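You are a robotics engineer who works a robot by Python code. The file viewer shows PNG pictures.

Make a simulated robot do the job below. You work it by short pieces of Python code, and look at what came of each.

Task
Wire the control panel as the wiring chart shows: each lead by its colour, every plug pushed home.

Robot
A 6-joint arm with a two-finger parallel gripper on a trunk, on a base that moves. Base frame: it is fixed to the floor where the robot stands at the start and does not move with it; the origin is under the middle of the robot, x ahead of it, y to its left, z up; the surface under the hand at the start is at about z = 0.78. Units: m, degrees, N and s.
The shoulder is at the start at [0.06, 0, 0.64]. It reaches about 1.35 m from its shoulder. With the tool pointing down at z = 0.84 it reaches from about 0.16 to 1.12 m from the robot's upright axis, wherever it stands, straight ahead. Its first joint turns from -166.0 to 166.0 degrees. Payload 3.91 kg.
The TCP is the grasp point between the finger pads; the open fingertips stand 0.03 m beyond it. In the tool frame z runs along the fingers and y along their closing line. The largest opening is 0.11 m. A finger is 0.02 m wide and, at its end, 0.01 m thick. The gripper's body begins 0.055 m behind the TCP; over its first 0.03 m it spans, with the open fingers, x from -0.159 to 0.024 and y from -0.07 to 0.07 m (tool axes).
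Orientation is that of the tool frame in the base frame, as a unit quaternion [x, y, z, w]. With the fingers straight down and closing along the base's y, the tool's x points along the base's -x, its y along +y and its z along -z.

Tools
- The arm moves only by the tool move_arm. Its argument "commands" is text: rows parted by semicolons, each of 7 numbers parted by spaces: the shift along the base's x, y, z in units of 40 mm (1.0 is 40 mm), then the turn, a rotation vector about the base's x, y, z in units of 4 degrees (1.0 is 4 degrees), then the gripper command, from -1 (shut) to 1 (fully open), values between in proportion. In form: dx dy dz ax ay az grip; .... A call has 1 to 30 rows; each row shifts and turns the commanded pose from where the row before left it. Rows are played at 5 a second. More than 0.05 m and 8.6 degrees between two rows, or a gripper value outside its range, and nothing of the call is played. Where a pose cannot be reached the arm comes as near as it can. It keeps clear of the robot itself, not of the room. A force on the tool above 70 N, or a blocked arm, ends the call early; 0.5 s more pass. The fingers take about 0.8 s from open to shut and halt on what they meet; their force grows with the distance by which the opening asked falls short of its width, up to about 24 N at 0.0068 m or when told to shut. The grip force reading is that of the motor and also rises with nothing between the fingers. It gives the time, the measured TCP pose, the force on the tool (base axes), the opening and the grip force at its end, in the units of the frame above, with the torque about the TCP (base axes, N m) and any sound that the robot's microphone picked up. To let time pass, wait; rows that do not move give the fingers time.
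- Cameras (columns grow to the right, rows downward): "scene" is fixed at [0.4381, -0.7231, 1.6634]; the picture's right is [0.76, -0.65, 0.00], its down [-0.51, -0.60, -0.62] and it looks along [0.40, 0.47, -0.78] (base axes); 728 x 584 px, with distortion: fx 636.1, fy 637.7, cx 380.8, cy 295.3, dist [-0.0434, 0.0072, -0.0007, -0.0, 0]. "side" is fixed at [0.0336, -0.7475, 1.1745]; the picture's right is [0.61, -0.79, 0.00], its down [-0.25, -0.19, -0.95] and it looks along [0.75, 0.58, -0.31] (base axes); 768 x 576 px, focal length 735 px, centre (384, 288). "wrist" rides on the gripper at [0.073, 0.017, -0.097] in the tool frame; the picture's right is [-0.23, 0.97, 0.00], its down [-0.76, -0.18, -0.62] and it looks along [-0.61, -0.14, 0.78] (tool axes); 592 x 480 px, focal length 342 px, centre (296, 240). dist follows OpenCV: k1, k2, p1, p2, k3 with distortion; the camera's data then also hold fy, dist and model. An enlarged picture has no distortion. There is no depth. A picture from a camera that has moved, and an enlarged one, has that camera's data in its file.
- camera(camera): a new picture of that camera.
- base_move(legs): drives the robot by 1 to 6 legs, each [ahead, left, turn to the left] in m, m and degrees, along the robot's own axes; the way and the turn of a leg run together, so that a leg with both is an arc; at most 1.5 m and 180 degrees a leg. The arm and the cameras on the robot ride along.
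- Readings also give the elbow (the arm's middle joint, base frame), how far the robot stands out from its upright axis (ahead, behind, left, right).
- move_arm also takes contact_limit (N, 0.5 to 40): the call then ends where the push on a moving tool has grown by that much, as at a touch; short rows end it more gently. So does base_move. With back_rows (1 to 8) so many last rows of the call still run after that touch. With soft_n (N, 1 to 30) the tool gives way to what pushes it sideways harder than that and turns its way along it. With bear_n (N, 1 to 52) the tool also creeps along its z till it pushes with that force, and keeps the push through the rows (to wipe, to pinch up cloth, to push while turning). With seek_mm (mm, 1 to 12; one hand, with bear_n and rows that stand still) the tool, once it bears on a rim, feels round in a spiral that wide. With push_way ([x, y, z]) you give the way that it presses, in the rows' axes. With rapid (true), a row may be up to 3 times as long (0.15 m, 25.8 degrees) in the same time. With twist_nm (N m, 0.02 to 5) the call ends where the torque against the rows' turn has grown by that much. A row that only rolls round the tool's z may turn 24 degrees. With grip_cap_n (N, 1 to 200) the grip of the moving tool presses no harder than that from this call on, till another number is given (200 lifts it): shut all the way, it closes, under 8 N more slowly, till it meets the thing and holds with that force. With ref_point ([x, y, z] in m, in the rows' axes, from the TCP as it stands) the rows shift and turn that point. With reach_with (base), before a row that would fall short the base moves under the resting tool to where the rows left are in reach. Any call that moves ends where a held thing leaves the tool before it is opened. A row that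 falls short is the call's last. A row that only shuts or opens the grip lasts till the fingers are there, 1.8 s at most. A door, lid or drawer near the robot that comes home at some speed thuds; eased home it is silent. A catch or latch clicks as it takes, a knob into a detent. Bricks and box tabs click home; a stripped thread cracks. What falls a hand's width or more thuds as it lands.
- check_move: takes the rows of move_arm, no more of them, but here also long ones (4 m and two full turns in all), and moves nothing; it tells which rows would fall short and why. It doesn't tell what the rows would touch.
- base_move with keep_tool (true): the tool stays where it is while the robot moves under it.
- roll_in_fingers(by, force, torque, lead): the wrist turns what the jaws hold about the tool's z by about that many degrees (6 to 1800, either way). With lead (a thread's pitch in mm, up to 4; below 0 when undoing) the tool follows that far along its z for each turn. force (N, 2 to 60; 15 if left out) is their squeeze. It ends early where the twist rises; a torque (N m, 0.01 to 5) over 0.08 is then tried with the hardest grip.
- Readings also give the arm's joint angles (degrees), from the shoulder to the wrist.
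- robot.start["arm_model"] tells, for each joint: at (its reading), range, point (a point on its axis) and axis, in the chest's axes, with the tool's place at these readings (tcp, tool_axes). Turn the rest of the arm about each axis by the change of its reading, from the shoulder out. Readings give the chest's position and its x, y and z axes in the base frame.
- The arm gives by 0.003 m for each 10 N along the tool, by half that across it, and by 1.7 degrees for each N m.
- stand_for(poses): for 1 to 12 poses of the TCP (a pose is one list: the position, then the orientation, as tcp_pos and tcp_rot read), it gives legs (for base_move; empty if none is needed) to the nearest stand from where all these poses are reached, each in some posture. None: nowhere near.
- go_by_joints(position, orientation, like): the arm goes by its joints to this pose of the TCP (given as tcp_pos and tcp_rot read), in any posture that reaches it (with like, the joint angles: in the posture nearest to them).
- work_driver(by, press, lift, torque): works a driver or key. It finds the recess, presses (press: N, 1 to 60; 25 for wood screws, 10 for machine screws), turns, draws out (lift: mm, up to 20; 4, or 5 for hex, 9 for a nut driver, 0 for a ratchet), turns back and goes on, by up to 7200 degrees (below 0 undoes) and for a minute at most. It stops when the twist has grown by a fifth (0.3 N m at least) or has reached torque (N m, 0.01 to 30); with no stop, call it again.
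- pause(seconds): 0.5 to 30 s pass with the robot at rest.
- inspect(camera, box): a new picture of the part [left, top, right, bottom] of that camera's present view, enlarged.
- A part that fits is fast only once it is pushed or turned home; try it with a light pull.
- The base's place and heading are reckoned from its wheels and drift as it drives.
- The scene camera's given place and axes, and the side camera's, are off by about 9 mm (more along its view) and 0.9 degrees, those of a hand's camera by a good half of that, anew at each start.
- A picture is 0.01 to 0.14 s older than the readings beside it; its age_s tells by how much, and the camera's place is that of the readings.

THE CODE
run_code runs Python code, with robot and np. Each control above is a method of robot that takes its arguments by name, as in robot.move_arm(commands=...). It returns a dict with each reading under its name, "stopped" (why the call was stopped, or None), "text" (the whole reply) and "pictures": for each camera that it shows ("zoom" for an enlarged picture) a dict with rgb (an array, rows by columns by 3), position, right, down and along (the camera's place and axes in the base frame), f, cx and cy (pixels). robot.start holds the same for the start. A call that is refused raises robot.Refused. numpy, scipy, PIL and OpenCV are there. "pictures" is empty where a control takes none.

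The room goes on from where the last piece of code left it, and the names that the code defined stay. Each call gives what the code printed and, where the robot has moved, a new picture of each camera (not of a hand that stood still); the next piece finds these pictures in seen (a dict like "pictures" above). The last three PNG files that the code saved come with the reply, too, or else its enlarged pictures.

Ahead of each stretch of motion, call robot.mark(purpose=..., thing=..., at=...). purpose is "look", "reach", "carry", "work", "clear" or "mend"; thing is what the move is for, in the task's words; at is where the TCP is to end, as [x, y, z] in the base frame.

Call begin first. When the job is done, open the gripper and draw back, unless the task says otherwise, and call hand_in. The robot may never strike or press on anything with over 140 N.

Request:
begin()

```text
The code runs in /workdir/runs/start0.
time_s: 0.0
tcp_pos: [0.4836, -0.3439, 1.0912]
tcp_rot: [0.0, 1.0, 0.001, 0.0]
wrist_force: [-0.7, 0.4, -0.7]
wrist_torque: [0.02, 0.02, -0.03]
grip_width: 0.11
grip_force: 0.0
joint angles: [39.2, -4.7, 0.0, 92.8, 0.0, 91.7, -39.2]
elbow: [0.0559, 0.0003, 1.2334]
robot x, y, heading: [0.0038, -0.0023, 0.1]
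stands out: [0.646, 0.305, 0.305, 0.414]
chest position: [0.0616, -0.0008, 0.6387]
chest axes: [[1.0, 0.0, -0.0022], [0.0, 1.0, 0.0011], [0.0022, -0.0011, 1.0]]
at 0 s; pictures: scene, wrist, side
```

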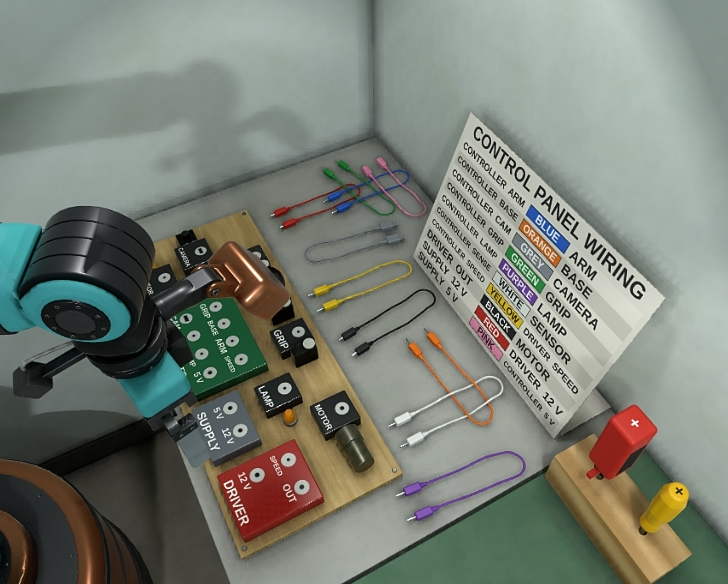

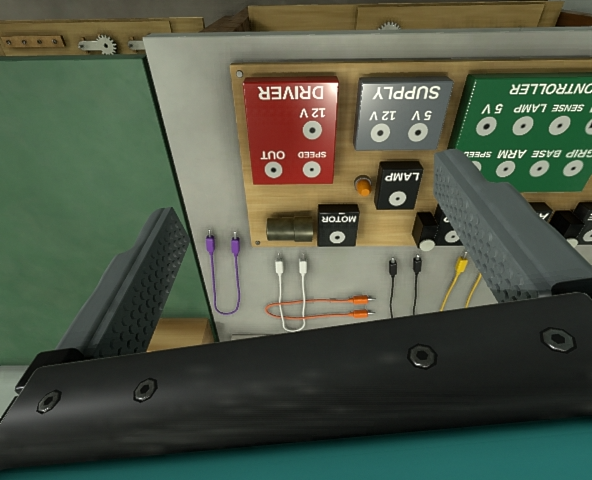

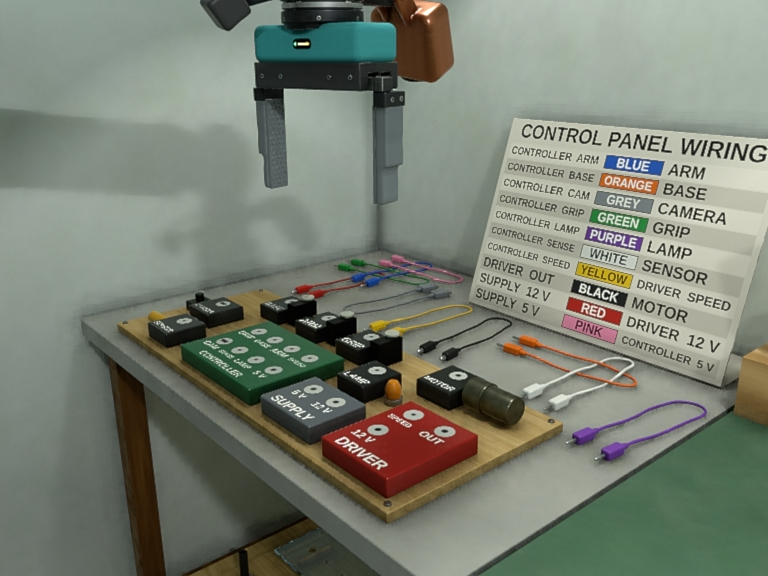

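```python
import numpy as np, cv2
from PIL import Image
print(robot.start.keys())
for k,v in robot.start['pictures'].items():
    print(k,{a:(b if a!='rgb' else b.shape) for a,b in v.items()})
print(robot.start['arm_model'])
print(robot.start['text'])
r=robot.inspect(camera='side',box=[460,100,768,400])
Image.fromarray(r['pictures']['zoom']['rgb']).save('a.png')
print({a:(b if a!='rgb' else b.shape) for a,b in r['pictures']['zoom'].items()})
r=robot.inspect(camera='side',box=[110,270,350,450])
Image.fromarray(r['pictures']['zoom']['rgb']).save('b.png')
r=robot.inspect(camera='scene',box=[260,140,440,290])
Image.fromarray(r['pictures']['zoom']['rgb']).save('c.png')
```

```text
dict_keys(['stopped', 'text', 'time_s', 'tcp_pos', 'tcp_rot', 'wrist_force', 'wrist_torque', 'grip_width', 'grip_force', 'joint angles', 'elbow', 'robot x, y, heading', 'stands out', 'chest position', 'chest axes', 'pictures', 'arm_model'])
scene {'position': array([ 0.4381, -0.7231,  1.6634]), 'right': array([ 0.7634, -0.646 ,  0.    ]), 'down': array([-0.5058, -0.5977, -0.6221]), 'along': array([ 0.4018,  0.4749, -0.783 ]), 'f': 636.1, 'cx': 380.8, 'cy': 295.3, 'fy': 637.7, 'dist': array([-0.0434,  0.0072, -0.0007, -0.    ,  0.    ]), 'model': 'radial', 'age_s': 0.112, 'rgb': (584, 728, 3)}
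wrist {'position': array([ 0.4113, -0.3266,  1.1877]), 'right': array([ 2.261e-01,  9.741e-01, -6.000e-04]), 'down': array([ 0.7613, -0.1764,  0.624 ]), 'along': array([ 0.6077, -0.1416, -0.7815]), 'f': 341.5, 'cx': 296.0, 'cy': 240.0, 'age_s': 0.111, 'rgb': (480, 592, 3)}
side {'position': array([ 0.0336, -0.7475,  1.1745]), 'right': array([ 0.6098, -0.7926,  0.    ]), 'down': array([-0.2469, -0.19  , -0.9502]), 'along': array([ 0.7531,  0.5794, -0.3116]), 'f': 734.8, 'cx': 384.0, 'cy': 288.0, 'age_s': 0.118, 'rgb': (576, 768, 3)}
{'at': [39.16, -4.67, 0.0, 92.81, 0.01, 91.72, -39.2], 'range': [[-164.0, 164.0], [-84.0, 118.0], [0.0, 0.0], [2.0, 147.0], [-164.0, 164.0], [-115.0, 115.0], [-172.0, 172.0]], 'point': [[-0.0011, 0.0005, -0.1493], [-0.0014, 0.0007, 0.0007], [-0.0131, 0.01, 0.1779], [-0.0045, 0.0027, 0.5952], [0.1299, -0.1068, 0.6476], [0.4182, -0.3417, 0.6605], [0.4185, -0.3418, 0.5905]], 'axis': [[0.0022, -0.0011, -1.0], [0.6315, 0.7754, 0.0006], [0.0, 0.0, 0.0], [0.6315, 0.7754, 0.0006], [0.7749, -0.6312, 0.0349], [0.6315, 0.7754, 0.0007], [0.0042, -0.0025, -1.0]], 'slides': [False, False, False, False, False, False, False], 'tcp': [0.4191, -0.3422, 0.4555], 'tool_axes': [[-1.0, -0.0006, -0.0042], [-0.0006, 1.0, -0.0025], [0.0042, -0.0025, -1.0]]}
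time_s: 0.0
tcp_pos: [0.4836, -0.3439, 1.0912]
tcp_rot: [0.0, 1.0, 0.001, 0.0]
wrist_force: [-0.7, 0.4, -0.7]
wrist_torque: [0.02, 0.02, -0.03]
grip_width: 0.11
grip_force: 0.0
joint angles: [39.2, -4.7, 0.0, 92.8, 0.0, 91.7, -39.2]
elbow: [0.0559, 0.0003, 1.2334]
robot x, y, heading: [0.0038, -0.0023, 0.1]
stands out: [0.646, 0.305, 0.305, 0.414]
chest position: [0.0616, -0.0008, 0.6387]
chest axes: [[1.0, 0.0, -0.0022], [0.0, 1.0, 0.0011], [0.0022, -0.0011, 1.0]]
{'position': array([ 0.0336, -0.7475,  1.1745]), 'right': array([ 0.6098, -0.7926,  0.    ]), 'down': array([-0.2469, -0.19  , -0.9502]), 'along': array([ 0.7531,  0.5794, -0.3116]), 'f': 1410.8, 'cx': 30.7, 'cy': 361.0, 'age_s': 0.118, 'rgb': (576, 768, 3)}
at 0 s; pictures: a.png, b.png, c.png
```

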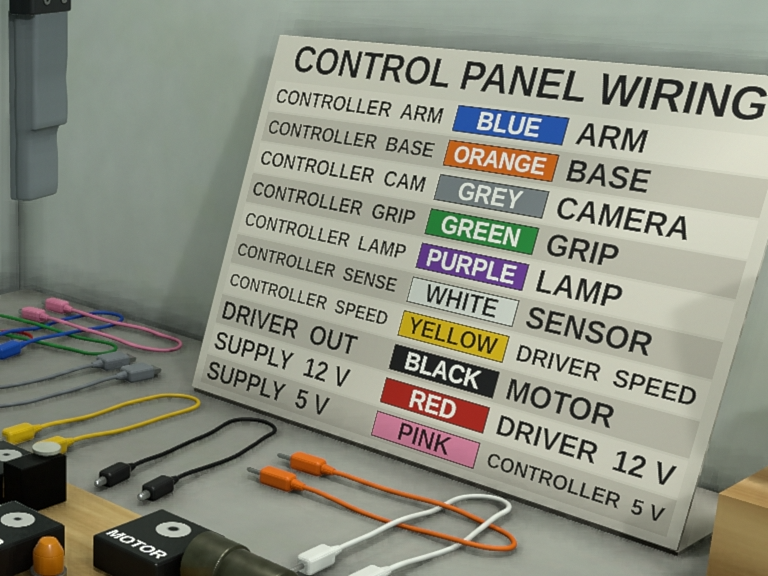

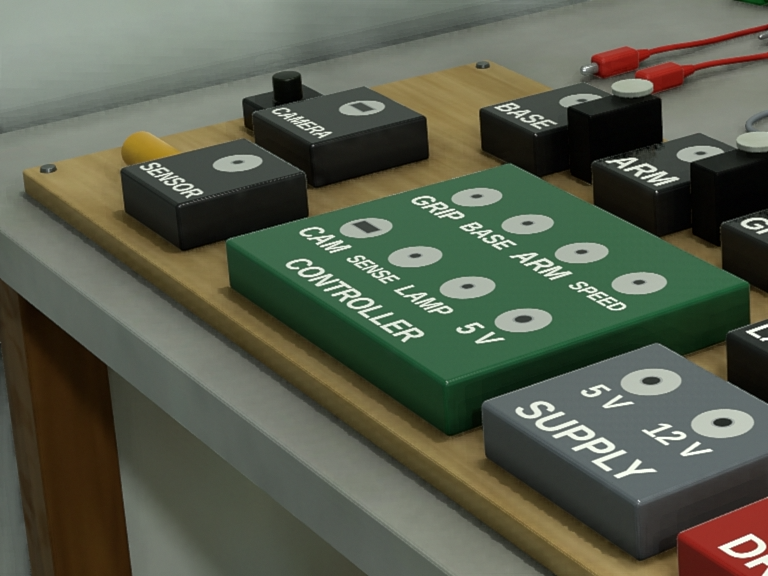

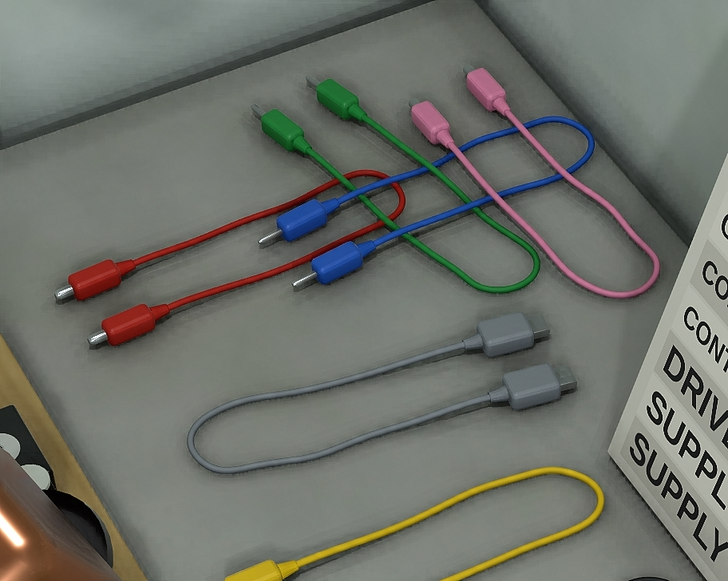

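```python
def zoom(cam,box,name):
    r=robot.inspect(camera=cam,box=box)
    p=r['pictures']['zoom']
    Image.fromarray(p['rgb']).save(name)
    return p
Z={}
Z['s1']=zoom('scene',[380,420,540,548],'a.png')
Z['s2']=zoom('scene',[380,320,520,460],'b.png')
Z['s3']=zoom('scene',[290,250,440,370],'c.png')
```

```text
at 0 s; pictures: a.png, b.png, c.png
```

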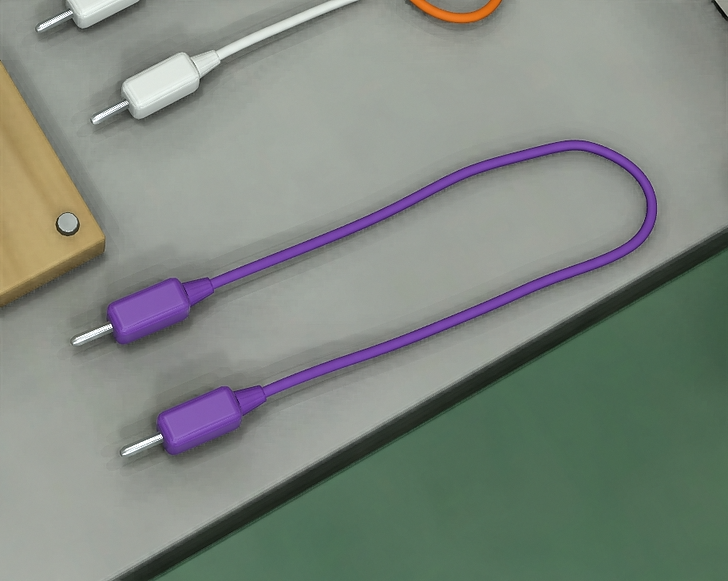

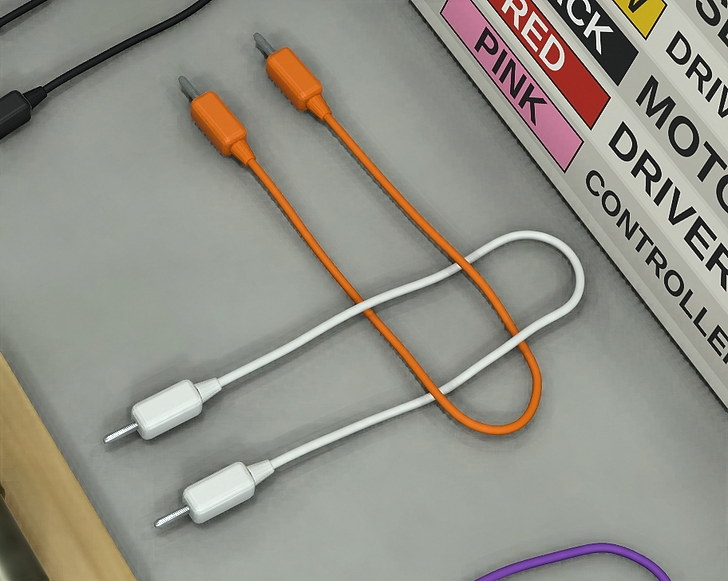

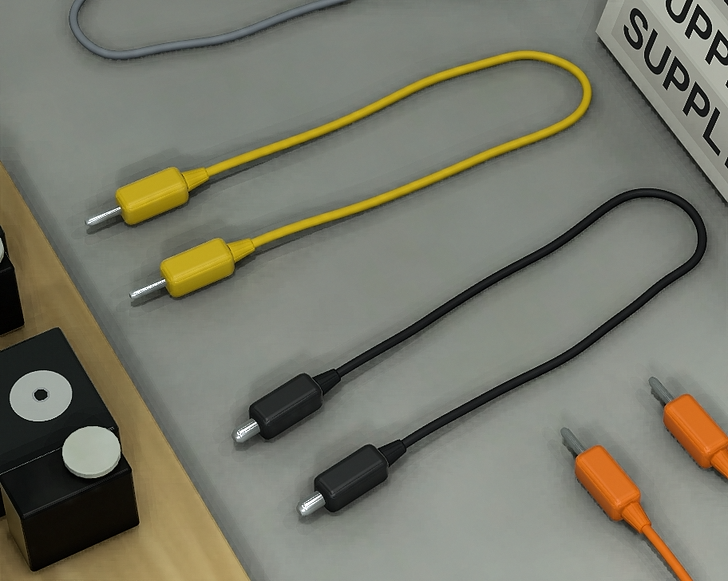

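```python
Z['d1']=zoom('side',[550,390,678,486],'a.png')
Z['w1']=zoom('wrist',[220,60,460,260],'b.png')
Z['w2']=zoom('wrist',[190,210,350,340],'c.png')
```

```text
at 0 s; pictures: a.png, b.png, c.png
```

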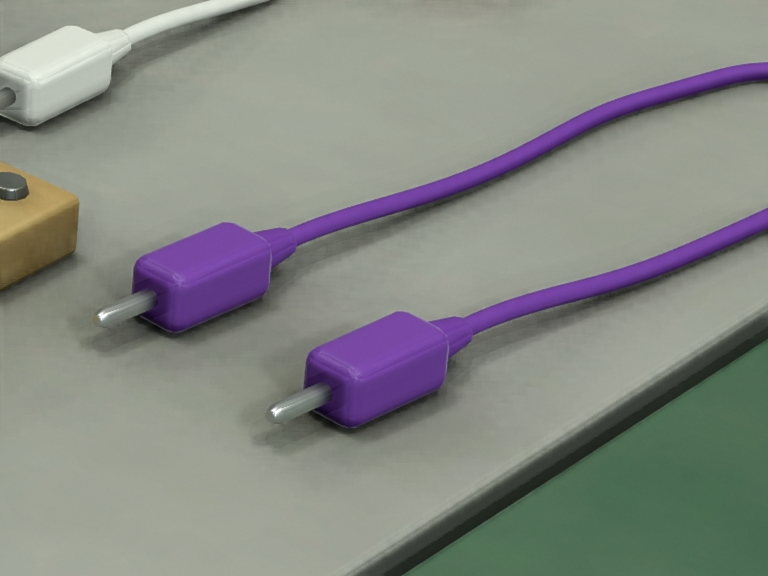

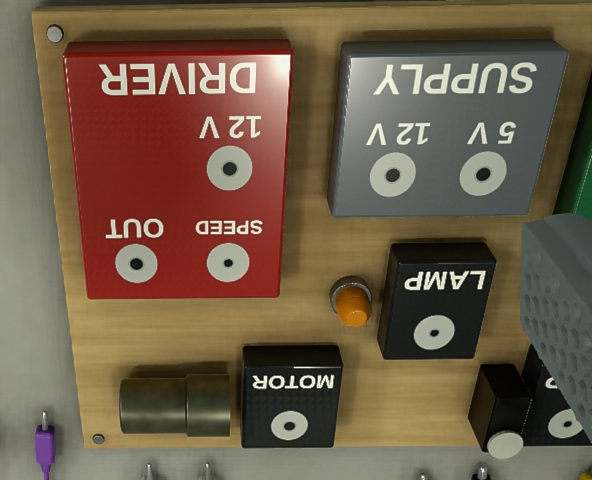

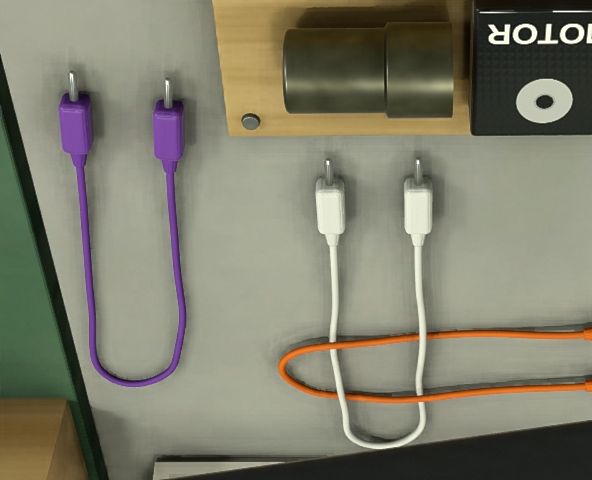

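```python
Z['g1']=zoom('side',[180,0,480,225],'a.png')
Z['g2']=zoom('scene',[0,190,320,480],'b.png')
Z['g3']=zoom('scene',[130,200,340,368],'c.png')
```

```text
at 0 s; pictures: a.png, b.png, c.png
```

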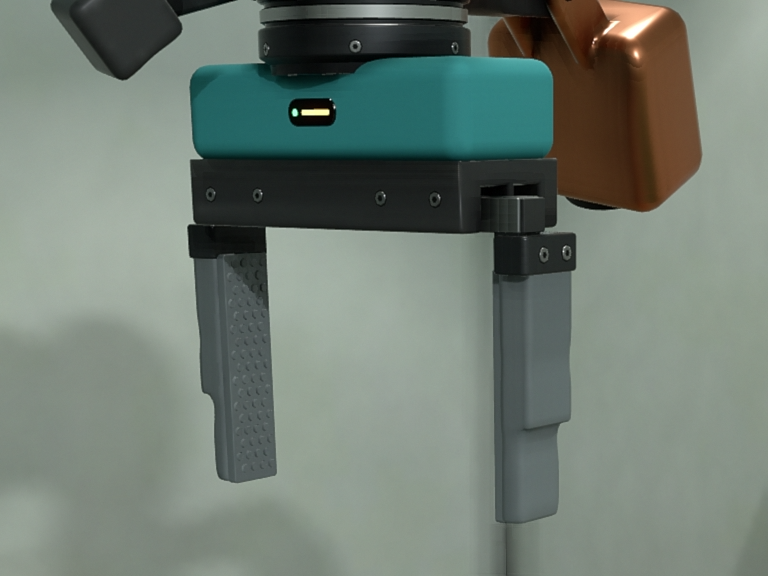

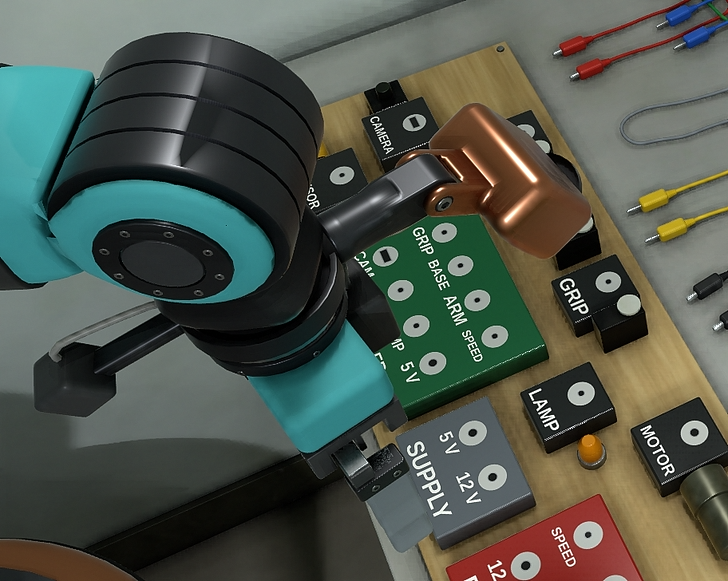

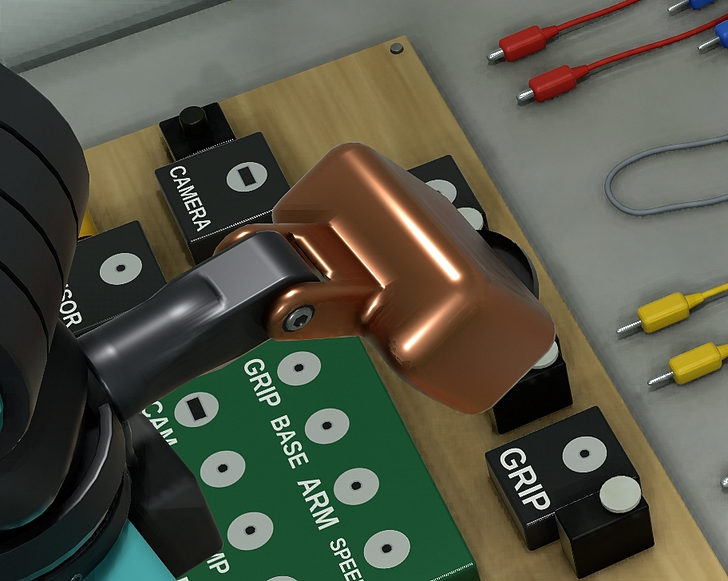

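```python
from scipy.spatial.transform import Rotation as Rot
from scipy.optimize import least_squares
def camR(p):
    R=np.array([p['right'],p['down'],p['along']],float)
    U,S,Vt=np.linalg.svd(R); return U@Vt
def K_of(p):
    return np.array([[p['f'],0,p['cx']],[0,p.get('fy',p['f']),p['cy']],[0,0,1.]])
def norm_pt(p,uv):
    uv=np.array(uv,float).reshape(-1,1,2)
    d=p.get('dist',None)
    return cv2.undistortPoints(uv,K_of(p),d if d is not None else np.zeros(5)).reshape(-1,2)
def ray(p,uv):
    n=norm_pt(p,uv)[0]
    v=camR(p).T@np.array([n[0],n[1],1.]); return np.array(p['position'],float),v/np.linalg.norm(v)
def proj(p,X):
    X=np.array(X,float).reshape(-1,3)
    c=(X-p['position'])@camR(p).T
    d=p.get('dist',None)
    uv,_=cv2.projectPoints(c,np.zeros(3),np.zeros(3),K_of(p),d if d is not None else np.zeros(5))
    return uv.reshape(-1,2)
def onz(p,uv,z):
    o,v=ray(p,uv); return o+v*(z-o[2])/v[2]
def tri(obs):
    A=np.zeros((3,3));b=np.zeros(3)
    rs=[ray(p,uv) for p,uv in obs]
    for o,v in rs:
        M=np.eye(3)-np.outer(v,v);A+=M;b+=M@o
    X=np.linalg.solve(A,b)
    return X,[float(np.linalg.norm(np.cross(X-o,v))) for o,v in rs]
P0=robot.start['pictures']
pts={ # scene, side, wrist
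'drv12':((257,475),(378,429.5),(312.5,130)),
'drvspeed':((289,460),(414,414.5),(312,169.5)),
'drvout':((302.5,487),(445,431),(273.5,170)),
'sup5':((230,408),(313.5,389),(418.5,132)),
'sup12':((240.5,430),(335.5,402),(380.5,132.5)),
'lamp':((284.5,388.5),(378,369),(398,199)),
'motor':((341,408.5),(458,375.5),(337.5,237)),
'c5v':((211,373),(273.5,370),(486.5,126)),
'clamp':((202.5,354.5),(256,359.5),(523.5,125)),
'screwNR':((245,548),(387.5,504),(240,74)),
'screwFR':((394.5,470.5),(551.5,420),(257.5,243)),
}
np.set_printoptions(precision=4,suppress=True,linewidth=160)
for k,(a,b,c) in pts.items():
    X,e=tri([(P0['scene'],a),(P0['side'],b),(P0['wrist'],c)])
    print(k,X,np.round(e,4))
for k in Z: print(k,Z[k]['f'],Z[k]['cx'],Z[k]['cy'])
```

```text
drv12 [ 0.5435 -0.343   0.8163] [0.0092 0.0047 0.0087]
drvspeed [ 0.5901 -0.3534  0.8169] [0.0086 0.005  0.0085]
drvout [ 0.5811 -0.3977  0.8164] [0.0082 0.0045 0.0081]
sup5 [ 0.5706 -0.2305  0.8182] [0.0094 0.0059 0.0092]
sup12 [ 0.5628 -0.2704  0.8171] [0.0088 0.0051 0.0087]
lamp [ 0.6505 -0.2577  0.8218] [0.0086 0.007  0.0089]
motor [ 0.695  -0.3394  0.8199] [0.008  0.0069 0.0083]
c5v [ 0.5801 -0.1589  0.8183] [0.0089 0.0057 0.0094]
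clamp [ 0.5873 -0.1213  0.8195] [0.0089 0.0061 0.0096]
screwNR [ 0.4766 -0.407   0.7915] [0.009  0.0031 0.0081]
screwFR [ 0.6986 -0.4559  0.7976] [0.0075 0.0056 0.0078]
s1 2842.9 6.3 -557.1
s2 2629.7 76.2 -101.8
s3 3082.7 440.8 219.3
d1 4408.6 -996.0 -612.0
w1 819.6 190.4 432.0
w2 1260.9 392.0 110.8
g1 1881.0 522.2 737.3
g2 1255.2 771.1 210.2
g3 2185.5 868.1 329.2
at 0 s; pictures: none, as the robot has not moved
```

```python
SZ={'scene':(728,584),'side':(768,576),'wrist':(592,480)}
def zoomat(cam,uv,k=6):
    W,H=SZ[cam]; w,h=W/k,H/k
    l=min(max(uv[0]-w/2,0),W-w); t=min(max(uv[1]-h/2,0),H-h)
    r=robot.inspect(camera=cam,box=[float(l),float(t),float(l+w),float(t+h)])
    p=r['pictures']['zoom']; p['tcp']=np.array(r['tcp_pos']) if 'tcp_pos' in r else None
    p['rot']=np.array(r['tcp_rot']) if 'tcp_rot' in r else None
    return p
def base2zoom(pb,pz,uv):
    n=norm_pt(pb,uv)[0]; return np.array([pz['cx']+pz['f']*n[0],pz['cy']+pz['f']*n[1]])
def onz_many(p,uv,z):
    n=norm_pt(p,uv); v=np.c_[n,np.ones(len(n))]@camR(p); o=np.array(p['position'],float)
    return o+v*((z-o[2])/v[:,2])[:,None]
from scipy.ndimage import map_coordinates, gaussian_filter
def ring_fit(pz,uv0,z,r0=0.0115,dbg=None):
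    # radial edge search on the plane z, then robust circle fit
    g=gaussian_filter(pz['rgb'].astype(float).min(axis=2),0.8)
    c=onz(pz,uv0,z); r=r0
    for it,span in enumerate([0.005,0.003,0.002]):
        ang=np.linspace(0,2*np.pi,90,endpoint=False); rr=np.linspace(r-span,r+span,61)
        X=c+np.stack([np.outer(np.cos(ang),rr),np.outer(np.sin(ang),rr),np.zeros((90,61))],-1)
        uv=proj(pz,X.reshape(-1,3)); I=map_coordinates(g,[uv[:,1]-0.5,uv[:,0]-0.5],order=1,mode='nearest').reshape(90,61)
        D=-np.gradient(gaussian_filter(I,(0,1.5)),axis=1); j=D.argmax(1); w=D.max(1)
        ok=(w>0.35*np.percentile(w,70))&(j>0)&(j<60)
        E=X[np.arange(90),j][ok][:,:2]
        s=least_squares(lambda q:np.linalg.norm(E-q[:2],axis=1)-q[2],[c[0],c[1],r],loss='cauchy',f_scale=0.0003)
        c=np.array([s.x[0],s.x[1],z]); r=s.x[2]
    res=np.abs(s.fun)
    return proj(pz,c)[0],c,r,float(np.median(res)),int((res<0.0005).sum())
sock_px={
'drv12':{'scene':(257,475),'side':(378,429.5),'wrist':(312.5,130)},
'drvspeed':{'scene':(289,460),'side':(414,414.5),'wrist':(312,169.5)},
'drvout':{'scene':(302.5,487),'side':(445,431),'wrist':(273.5,170)},
'sup5':{'scene':(230,408),'side':(313.5,389),'wrist':(418.5,132)},
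'sup12':{'scene':(240.5,430),'side':(335.5,402),'wrist':(380.5,132.5)},
'lamp':{'scene':(284.5,388.5),'side':(378,369),'wrist':(398,199)},
'motor':{'scene':(341,408.5),'side':(458,375.5),'wrist':(337.5,237)},
'c5v':{'scene':(211,373),'side':(273.5,370),'wrist':(486.5,126)},
'clamp':{'scene':(202.5,354.5),'side':(256,359.5),'wrist':(523.5,125)},
'csense':{'scene':(194.5,336),'side':(239.5,350),'wrist':(560,124)},
'ccam':{'scene':(187,318.5),'side':(224.5,341.5)},
'cspeed':{'scene':(241.5,359),'side':(309.5,358.5)},
'carm':{'scene':(233,340.5),'side':(291.5,349),'wrist':(506,169)},
'cbase':{'scene':(224.5,323),'side':(275,340),'wrist':(540,168.5)},
'cgrip':{'scene':(216.5,306.5),'side':(259,331.5),'wrist':(574,168)},
'grip':{'scene':(298,331),'side':(372.5,335)},
'arm':{'side':(328,318)},
'base':{'side':(291,301)},
'camera':{'scene':(201.5,251),'side':(223,303.5)},
'sensor':{'scene':(165.5,277.5),'side':(184.5,320.5)},
}
OBS=[]  # (cam, picture, name, uv)
tiles=[]
for k,d in sock_px.items():
    for cam,uv in d.items():
        pz=zoomat(cam,uv); u0=base2zoom(P0[cam],pz,uv)
        u,c,r,med,n=ring_fit(pz,u0,0.818)
        print(k,cam,np.round(u-u0,1),c,round(r,4),round(med,5),n)
        OBS.append((cam,{a:b for a,b in pz.items() if a!='rgb'},k,u))
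        im=pz['rgb'].copy(); cv2.circle(im,(int(u[0]),int(u[1])),2,(255,0,255),-1)
        im=cv2.copyMakeBorder(im,100,100,100,100,cv2.BORDER_CONSTANT)
        tiles.append(im[int(u[1])+20:int(u[1])+180,int(u[0])+20:int(u[0])+180])
while len(tiles)%8: tiles.append(np.zeros_like(tiles[0]))
Image.fromarray(np.vstack([np.hstack(tiles[i:i+8]) for i in range(0,len(tiles),8)])).save('a.png')
```

```text
drv12 scene [0.6 0.2] [ 0.5343 -0.3426  0.818 ] 0.0105 1e-05 90
drv12 side [0.1 2. ] [ 0.5381 -0.352   0.818 ] 0.0104 5e-05 90
drv12 wrist [-0.9  1.3] [ 0.552 -0.341  0.818] 0.0105 1e-05 90
drvspeed scene [-3.1 -1.8] [ 0.581  -0.3521  0.818 ] 0.0105 1e-05 90
drvspeed side [-2.4  2.5] [ 0.5844 -0.3618  0.818 ] 0.0104 6e-05 90
drvspeed wrist [-1.6  0. ] [ 0.5985 -0.3511  0.818 ] 0.0105 0.0 90
drvout scene [-3.9  0.6] [ 0.5719 -0.3968  0.818 ] 0.0105 1e-05 90
drvout side [-1.3  3.1] [ 0.5752 -0.4056  0.818 ] 0.0104 6e-05 90
drvout wrist [ 0.1 -0.6] [ 0.5887 -0.3955  0.818 ] 0.0105 1e-05 90
sup5 scene [0.9 0.6] [ 0.5615 -0.2289  0.818 ] 0.0105 1e-05 90
sup5 side [-0.2  2. ] [ 0.5656 -0.2406  0.818 ] 0.0104 6e-05 90
sup5 wrist [-3.3  3. ] [ 0.5809 -0.2276  0.818 ] 0.0105 1e-05 90
sup12 scene [-1.7  2.5] [ 0.5533 -0.2696  0.818 ] 0.0105 1e-05 90
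sup12 side [1.8 1.8] [ 0.5572 -0.2804  0.818 ] 0.0104 6e-05 90
sup12 wrist [-1.   2.6] [ 0.572  -0.2682  0.818 ] 0.0105 1e-05 90
lamp scene [ 1.4 -0.9] [ 0.6435 -0.2537  0.818 ] 0.0105 1e-05 90
lamp side [-4.8  9.6] [ 0.6468 -0.2658  0.818 ] 0.0104 7e-05 90
lamp wrist [-2.5 -2.2] [ 0.6626 -0.2535  0.818 ] 0.0105 1e-05 90
motor scene [ 5.9 -1.7] [ 0.6893 -0.3367  0.818 ] 0.0105 1e-05 90
motor side [1.9 1.7] [ 0.6922 -0.3478  0.818 ] 0.0104 6e-05 90
motor wrist [-1.4  2.4] [ 0.7072 -0.3372  0.818 ] 0.0105 1e-05 90
c5v scene [-5.9 -1.3] [ 0.5703 -0.1561  0.818 ] 0.0105 1e-05 90
c5v side [0.3 0.4] [ 0.5746 -0.1694  0.818 ] 0.0103 7e-05 90
c5v wrist [-0.8  2.3] [ 0.5908 -0.1547  0.818 ] 0.0105 1e-05 90
clamp scene [-4.8 -3.2] [ 0.5782 -0.1173  0.818 ] 0.0105 1e-05 90
clamp side [0.8 2. ] [ 0.5826 -0.1316  0.818 ] 0.0103 7e-05 90
clamp wrist [-3.5  5.8] [ 0.5994 -0.1158  0.818 ] 0.0105 1e-05 90
csense scene [-4.6 -0.7] [ 0.5861 -0.0784  0.818 ] 0.0105 1e-05 90
csense side [1.6 1.3] [ 0.5906 -0.0938  0.818 ] 0.0103 6e-05 90
csense wrist [-2.3  9.1] [ 0.6079 -0.0769  0.818 ] 0.0106 6e-05 90
ccam scene [-5.2  0.6] [ 0.594  -0.0397  0.818 ] 0.0104 5e-05 90
ccam side [-0.3 -1.6] [ 0.5985 -0.0561  0.818 ] 0.0103 6e-05 90
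cspeed scene [-2.5  1.7] [ 0.6209 -0.1662  0.818 ] 0.0105 1e-05 90
cspeed side [1.5 0.2] [ 0.6247 -0.1799  0.818 ] 0.0104 7e-05 90
carm scene [-4.4  3. ] [ 0.6288 -0.1275  0.818 ] 0.0105 1e-05 90
carm side [ 1.8 -0. ] [ 0.6326 -0.1421  0.818 ] 0.0104 7e-05 90
carm wrist [-2.6  0.3] [ 0.6499 -0.1267  0.818 ] 0.0106 1e-05 90
cbase scene [-4.3  2.7] [ 0.6367 -0.0886  0.818 ] 0.0105 1e-05 90
cbase side [-0.7  0.3] [ 0.6406 -0.1042  0.818 ] 0.0104 7e-05 90
cbase wrist [-3.9  1.3] [ 0.6585 -0.0877  0.818 ] 0.0106 1e-05 90
cgrip scene [-5.   1.2] [ 0.6446 -0.05    0.818 ] 0.0105 5e-05 90
cgrip side [0.2 0.8] [ 0.6485 -0.0666  0.818 ] 0.0103 8e-05 90
cgrip wrist [-5.4  2.2] [ 0.6671 -0.0488  0.818 ] 0.0106 0.0 90
grip scene [2.1 4.7] [ 0.7209 -0.1815  0.818 ] 0.0105 2e-05 90
grip side [-25.2   1. ] [ 0.7266 -0.1886  0.818 ] 0.0159 0.0004 20
arm side [5.9 1.2] [ 0.7426 -0.106   0.818 ] 0.0104 6e-05 60
base side [5.4 4.1] [ 0.7613 -0.0164  0.818 ] 0.0104 6e-05 52
camera scene [-5.2 -0.1] [0.6896 0.0772 0.818 ] 0.0105 5e-05 90
camera side [0.8 1.5] [0.6934 0.0567 0.818 ] 0.0103 7e-05 90
sensor scene [-6.5  1.3] [0.609  0.0632 0.818 ] 0.0105 4e-05 90
sensor side [-1.2  2.8] [0.6136 0.0439 0.818 ] 0.0103 6e-05 90
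at 0 s; pictures: a.png
```

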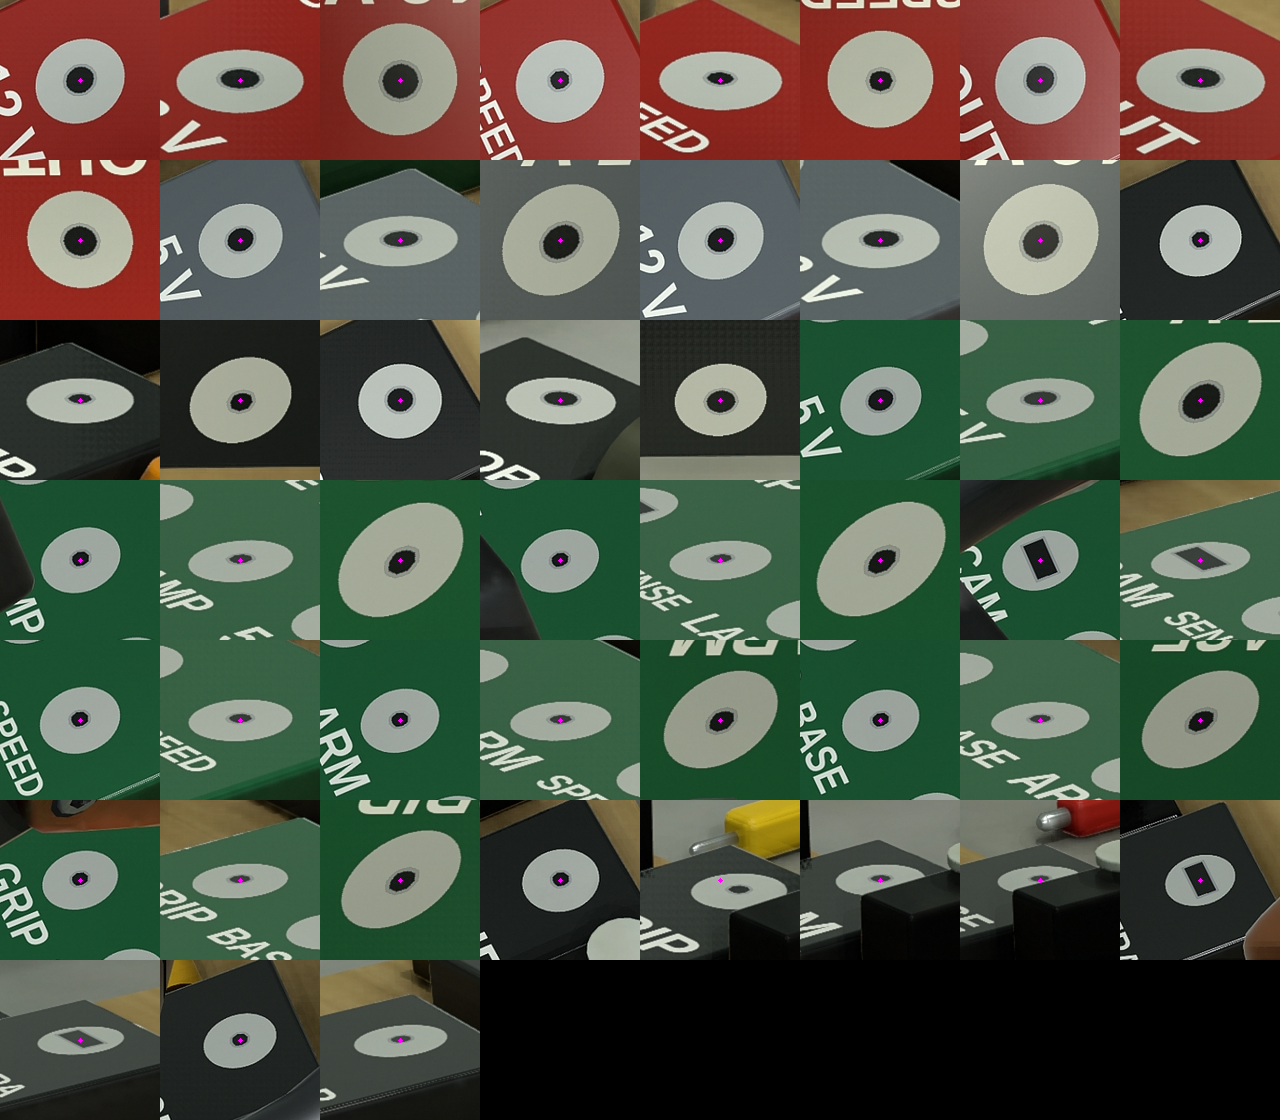

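```python
OBS=[o for o in OBS if not (o[2]=='grip' and o[0]=='side')]
TCP0=np.array(robot.start['tcp_pos']); Q0=np.array(robot.start['tcp_rot'])
for o in OBS:
    o[1]['tcp']=TCP0; o[1]['rot']=Q0
CAL={'scene':np.zeros(6),'side':np.zeros(6),'wrist':np.zeros(6)}
def corr(cam,p,c=None):
    c=CAL[cam] if c is None else c
    R=camR(p); q=dict(p)
    q['position']=np.array(p['position'])+R.T@c[:3]
    R2=Rot.from_rotvec(c[3:]).as_matrix()@R
    q['right'],q['down'],q['along']=R2
    return q
def fproj(p,X):
    R=np.array([p['right'],p['down'],p['along']]); c=(np.asarray(X)-p['position'])@R.T
    return np.stack([p['cx']+p['f']*c[...,0]/c[...,2],p['cy']+p['f']*c[...,1]/c[...,2]],-1)
names=list(sock_px)
def ba(obs,S0,z0):
    def unpack(x):
        cal={k:x[6*i:6*i+6] for i,k in enumerate(['scene','side','wrist'])}
        S={n:np.array([x[19+2*i],x[20+2*i],x[18]]) for i,n in enumerate(names)}
        return cal,S
    def f(x):
        cal,S=unpack(x); r=[]
        for cam,p,n,u in obs:
            r+=list((fproj(corr(cam,p,cal[cam]),S[n])-u)/0.5)
        for k,s,a in [('scene',0.006,0.009),('side',0.006,0.009),('wrist',0.003,0.005)]:
            r+=list(cal[k][:3]/s)+list(cal[k][3:]/a)
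        return np.array(r)
    x0=np.r_[CAL['scene'],CAL['side'],CAL['wrist'],z0,np.concatenate([S0[n][:2] for n in names])]
    s=least_squares(f,x0,loss='soft_l1',x_scale=0.001)
    return unpack(s.x),s
S={}
for cam,p,n,u in OBS: S.setdefault(n,onz(p,u,0.818))
(cal,S),s=ba(OBS,S,0.818)
CAL.update(cal)
print(CAL); print(np.round(s.fun,1))
for n in names: print(n,S[n])
print([np.linalg.norm(S[a]-S[b]) for a,b in [('c5v','clamp'),('clamp','csense'),('csense','ccam'),('c5v','cspeed'),('drv12','drvspeed'),('drvout','drvspeed'),('sup5','sup12')]])
d=S['ccam']-S['c5v']; print(np.degrees(np.arctan2(d[1],d[0])))
Z['f1']=zoom('side',[240,150,336,222],'a.png')
Z['f2']=zoom('side',[340,150,436,222],'b.png')
Z['f3']=zoom('side',[350,0,478,96],'c.png')
```

```text
{'scene': array([ 0.0092, -0.0034,  0.0014, -0.0018, -0.0071, -0.0114]), 'side': array([ 0.002 , -0.001 ,  0.002 , -0.0023,  0.0026, -0.0063]), 'wrist': array([-0.0002, -0.0024, -0.0012, -0.0026,  0.0033,  0.0026])}
[ 0.1  0.2 -0.  -0.1  0.1 -0.1 -0.1  0.1  0.  -0.   0.   0.1 -0.2 -0.6  0.   0.  -0.4 -0.   0.1  0.1 -0.   0.1  0.1 -0.  -0.2  0.   0.1 -0.   0.   0.1 -0.
 -0.   0.1  0.1  0.1 -0.1  0.3  0.2 -0.1  0.   0.2 -0.1 -0.1 -0.1  0.1  0.1 -0.  -0.  -0.1 -0.2 -0.   0.1 -0.1 -0.  -0.  -0.1 -0.1  0.1 -0.1  0.   0.1  0.1
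 -0.1 -0.1  0.3  0.1 -0.2 -0.1  0.1  0.1  0.   0.   0.1  0.  -0.   0.1  0.1 -0.1  0.1  0.  -0.1 -0.1 -0.1 -0.  -0.1  0.  -0.  -0.  -0.  -0.  -0.  -0.   0.
  0.  -0.  -0.  -0.2 -0.   0.2 -0.   1.5 -0.6  0.2 -0.2 -0.8 -1.3  0.3 -0.2  0.3 -0.3  0.3 -0.7 -0.1 -0.8 -0.4 -0.5  0.7  0.5]
drv12 [ 0.5495 -0.3421  0.8131]
drvspeed [ 0.5965 -0.3523  0.8131]
drvout [ 0.5867 -0.3972  0.8131]
sup5 [ 0.5785 -0.2277  0.8131]
sup12 [ 0.5696 -0.2686  0.8131]
lamp [ 0.6608 -0.2538  0.8131]
motor [ 0.7058 -0.3382  0.8131]
c5v [ 0.5884 -0.1542  0.8131]
clamp [ 0.5969 -0.1151  0.8131]
csense [ 0.6054 -0.076   0.8131]
ccam [ 0.614  -0.0369  0.8131]
cspeed [ 0.6392 -0.1652  0.8131]
carm [ 0.6478 -0.1261  0.8131]
cbase [ 0.6563 -0.087   0.8131]
cgrip [ 0.6648 -0.048   0.8131]
grip [ 0.7399 -0.1819  0.8131]
arm [ 0.7601 -0.0892  0.8131]
base [0.7804 0.0035 0.8131]
camera [0.7121 0.08   0.8131]
sensor [0.6305 0.0669 0.8131]
[np.float64(0.03999540568361256), np.float64(0.040068386349870325), np.float64(0.03994799714097824), np.float64(0.052028393323389106), np.float64(0.04803812762660968), np.float64(0.04598177708100641), np.float64(0.04190706148907615)]
77.70256024044915
at 0 s; pictures: a.png, b.png, c.png
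```

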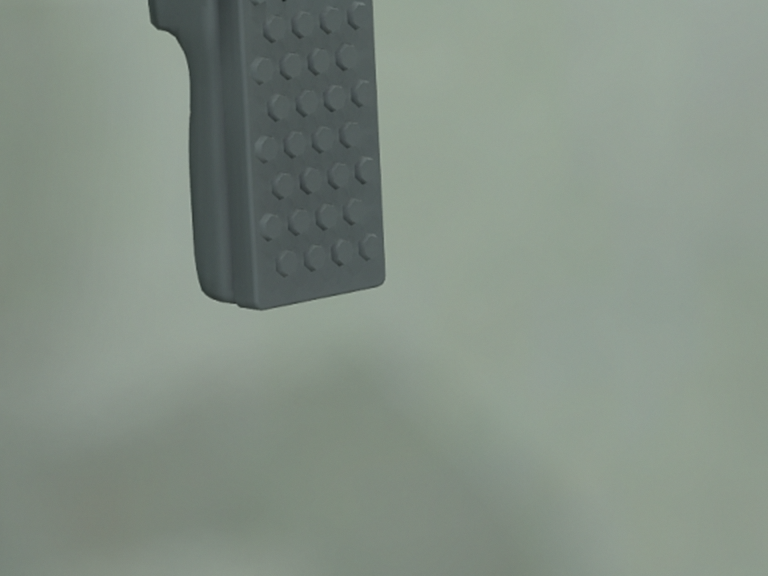

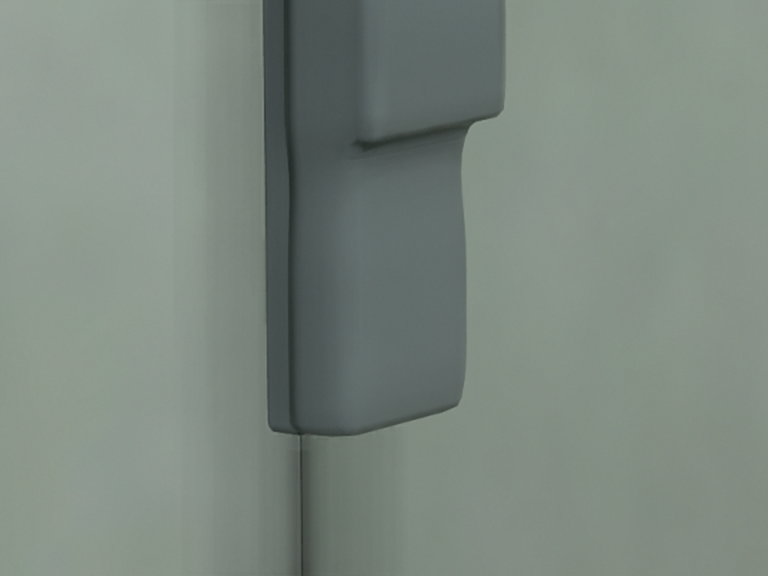

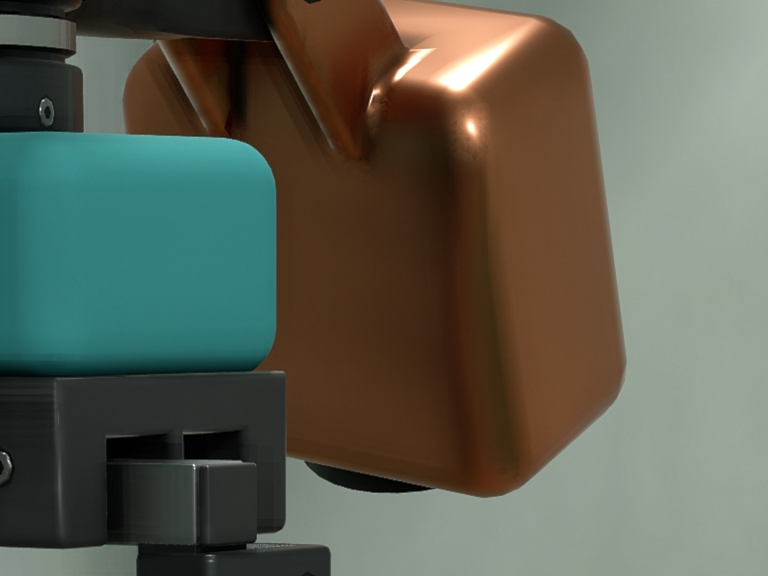

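```python
R0=Rot.from_quat(Q0).as_matrix()
def t2b(X,tcp=TCP0,R=R0): return np.asarray(X)@R.T+tcp
def b2t(X,tcp=TCP0,R=R0): return (np.asarray(X)-tcp)@R
C=lambda cam,k:corr(cam,Z[k])
# fingertip check
print(fproj(C('side','f1'),t2b([[0.01,0.055,0.03],[-0.01,0.055,0.03],[0.01,0.065,0.03]])))
print(fproj(C('side','f2'),t2b([[0.01,-0.055,0.03],[0.01,-0.065,0.03],[-0.01,-0.065,0.03]])))
# copper corners
for a,b in [((500,497),(478,414)),((625,385),(555,335)),((570,22),(470,290)),((465,90),(400,335))]:
    X,e=tri([(C('side','f3'),a),(C('scene','g3'),b)]); print(b2t(X),e)
for a,b in [((123,80),(70,418)),((52,10),(35,365)),((181,25),(116,395))]:
    X,e=tri([(C('side','g1'),a),(C('scene','g2'),b)]); print('cam',b2t(X),e)
# purple plug
for a,b in [((97,320),(73,342)),((270,417),(122,453)),((296,237),(213,284)),((472,325),(265,392)),((152,297),(112,328)),((327,392),(162,438))]:
    X,e=tri([(C('side','d1'),a),(C('scene','s1'),b)]); print('purple',X,e)
Z['k1']=zoom('side',[190,0,290,60],'a.png')
Z['k2']=zoom('scene',[0,320,110,410],'b.png')
Z['k3']=zoom('wrist',[400,120,592,300],'c.png')
```

```text
[[255.9879 309.9034]
 [387.9121 283.0606]
 [191.0207 300.0173]]
[[258.553  432.0314]
 [340.5832 444.5141]
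 [465.3836 410.9071]]
[-0.1271 -0.0178 -0.0541] [6.598987517870286e-05, 6.598987517864793e-05]
[-0.1559 -0.0206 -0.07  ] [0.0005769552733151388, 0.0005769552733152543]
[-0.1281 -0.0284 -0.1206] [0.0003463892899516688, 0.00034638928995171114]
[-0.1086 -0.0226 -0.1113] [0.0004416028830357367, 0.0004416028830357806]
cam [ 0.0871  0.0131 -0.0975] [0.0029451794834442096, 0.0029451794834442864]
cam [ 0.0881  0.0359 -0.1148] [0.0005128388513944863, 0.0005128388513943549]
cam [ 0.0691  0.0041 -0.11  ] [0.000493554667573107, 0.0004935546675733421]
purple [ 0.6839 -0.4841  0.7851] [0.00011494948614212725, 0.00011494948614214007]
purple [ 0.6721 -0.5201  0.7849] [6.095391822429109e-05, 6.09539182241788e-05]
purple [ 0.7301 -0.5004  0.7864] [0.0005010744758181322, 0.000501074475818081]
purple [ 0.7181 -0.5364  0.7868] [0.0005651703295135673, 0.000565170329513705]
purple [ 0.6961 -0.4889  0.7856] [0.0002163018039083918, 0.00021630180390824375]
purple [ 0.6844 -0.5249  0.7855] [6.402681842868164e-05, 6.402681842874176e-05]
at 0 s; pictures: a.png, b.png, c.png
```

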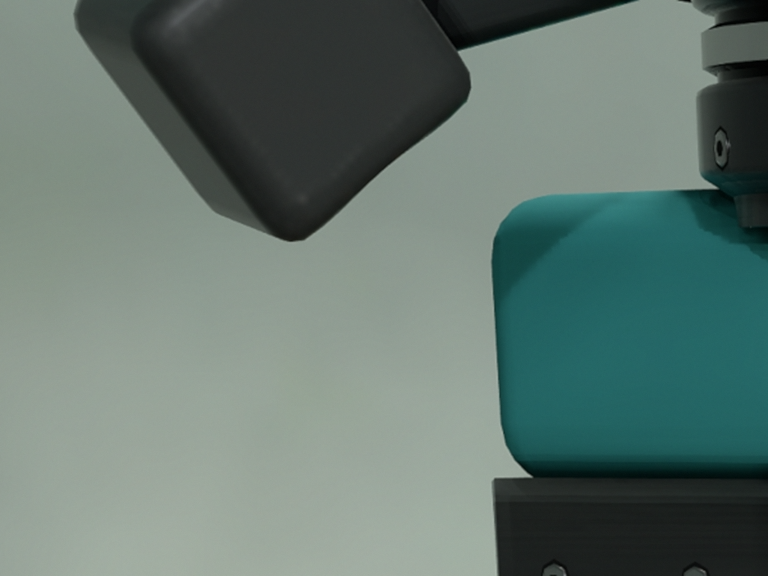

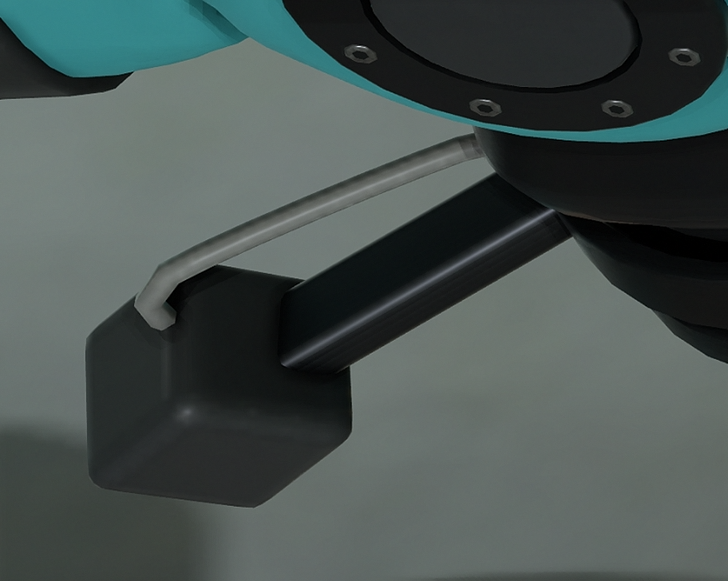

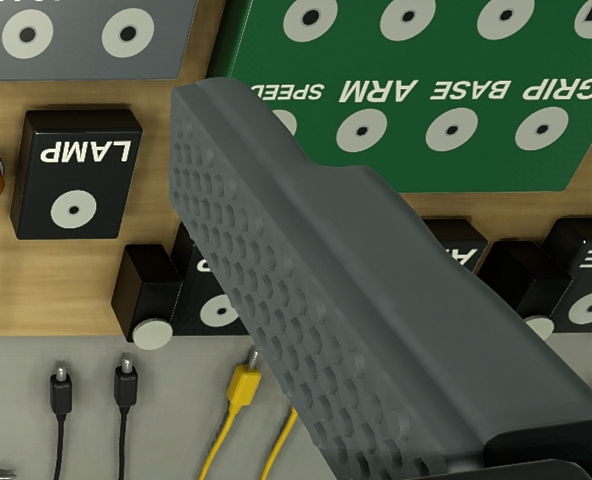

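```python
sc=corr('scene',P0['scene']); sd=corr('side',P0['side']); wr=corr('wrist',P0['wrist'])
for n,a,b in [('chartTL',(471,113),(514,118)),('chartBL',(413,257),(469,301)),('chartBR',(555,437),(722,386)),('tablecornerFar',(374,137),(379,250)),('boardFL',(244.5,213),(261,290.5)),('screwNR',(245,548),(387.5,504)),('screwFR',(394.5,470.5),(551.5,420))]:
    X,e=tri([(sc,a),(sd,b)]); print(n,X,np.round(e,4))
print('table NL',onz(sd,(81,317),0.779),'edge',onz(sd,(418,570),0.779),onz(sc,(230,583),0.779),onz(sc,(340,583),0.779),onz(sc,(610,408),0.779))
# ortho view from tiles of the scene camera
def tiles_of(cam,box,k=4,ov=0.9):
    W,H=SZ[cam]; w,h=W/k,H/k; out=[]
    for v in np.arange(box[1]+h/2,box[3]+h/2*ov,h*ov):
        for u in np.arange(box[0]+w/2,box[2]+w/2*ov,w*ov):
            out.append(zoomat(cam,(u,v),k))
    return out
def ortho(cam,tl,xr,yr,z,res=0.0005,grid=0.05):
    xs=np.arange(xr[1],xr[0],-res); ys=np.arange(yr[1],yr[0],-res)
    X=np.stack([np.repeat(xs[:,None],len(ys),1),np.repeat(ys[None],len(xs),0),np.full((len(xs),len(ys)),z)],-1)
    out=np.zeros(X.shape,np.uint8)
    for p in tl:
        q=corr(cam,p); uv=fproj(q,X)-0.5; H,W=p['rgb'].shape[:2]
        dep=(X-q['position'])@q['along']
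        m=(uv[...,0]>1)&(uv[...,0]<W-2)&(uv[...,1]>1)&(uv[...,1]<H-2)&(dep>0.01)
        im=cv2.remap(p['rgb'],uv[...,0].astype(np.float32),uv[...,1].astype(np.float32),cv2.INTER_LINEAR)
        out[m]=im[m]
    if grid:
        for x in np.arange(np.ceil(xr[0]/grid)*grid,xr[1],grid):
            j=int(round((xr[1]-x)/res)); 
            if 0<=j<out.shape[0]:
                out[j,::4]=(0,255,255); cv2.putText(out,'%.2f'%x,(2,j-2),0,0.4,(0,255,255),1)
        for y in np.arange(np.ceil(yr[0]/grid)*grid,yr[1],grid):
            j=int(round((yr[1]-y)/res)); 
            if 0<=j<out.shape[1]:
                out[::4,j]=(0,255,255); cv2.putText(out,'%.2f'%y,(j+2,12),0,0.4,(0,255,255),1)
    return out
TL=tiles_of('scene',[120,120,640,584],3)
Image.fromarray(ortho('scene',TL,(0.4,1.2),(-0.65,0.35),0.783,0.0007)).save('a.png')
```

```text
chartTL [ 1.1013 -0.1864  1.0696] [0.0004 0.0004]
chartBL [ 1.0109 -0.1676  0.7855] [0.0003 0.0003]
chartBR [ 0.9264 -0.5752  0.7837] [0.0007 0.0007]
tablecornerFar [1.1929 0.1579 0.7792] [0.0011 0.0011]
boardFL [0.8369 0.1322 0.7907] [0.0001 0.0001]
screwNR [ 0.4811 -0.4065  0.7908] [0.0004 0.0004]
screwFR [ 0.7053 -0.4572  0.7942] [0.0004 0.0004]
table NL [0.6009 0.2889 0.779 ] edge [ 0.4383 -0.4693  0.779 ] [ 0.4412 -0.4277  0.779 ] [ 0.5514 -0.5226  0.779 ] [ 1.0326 -0.5992  0.779 ]
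at 0 s; pictures: a.png
```

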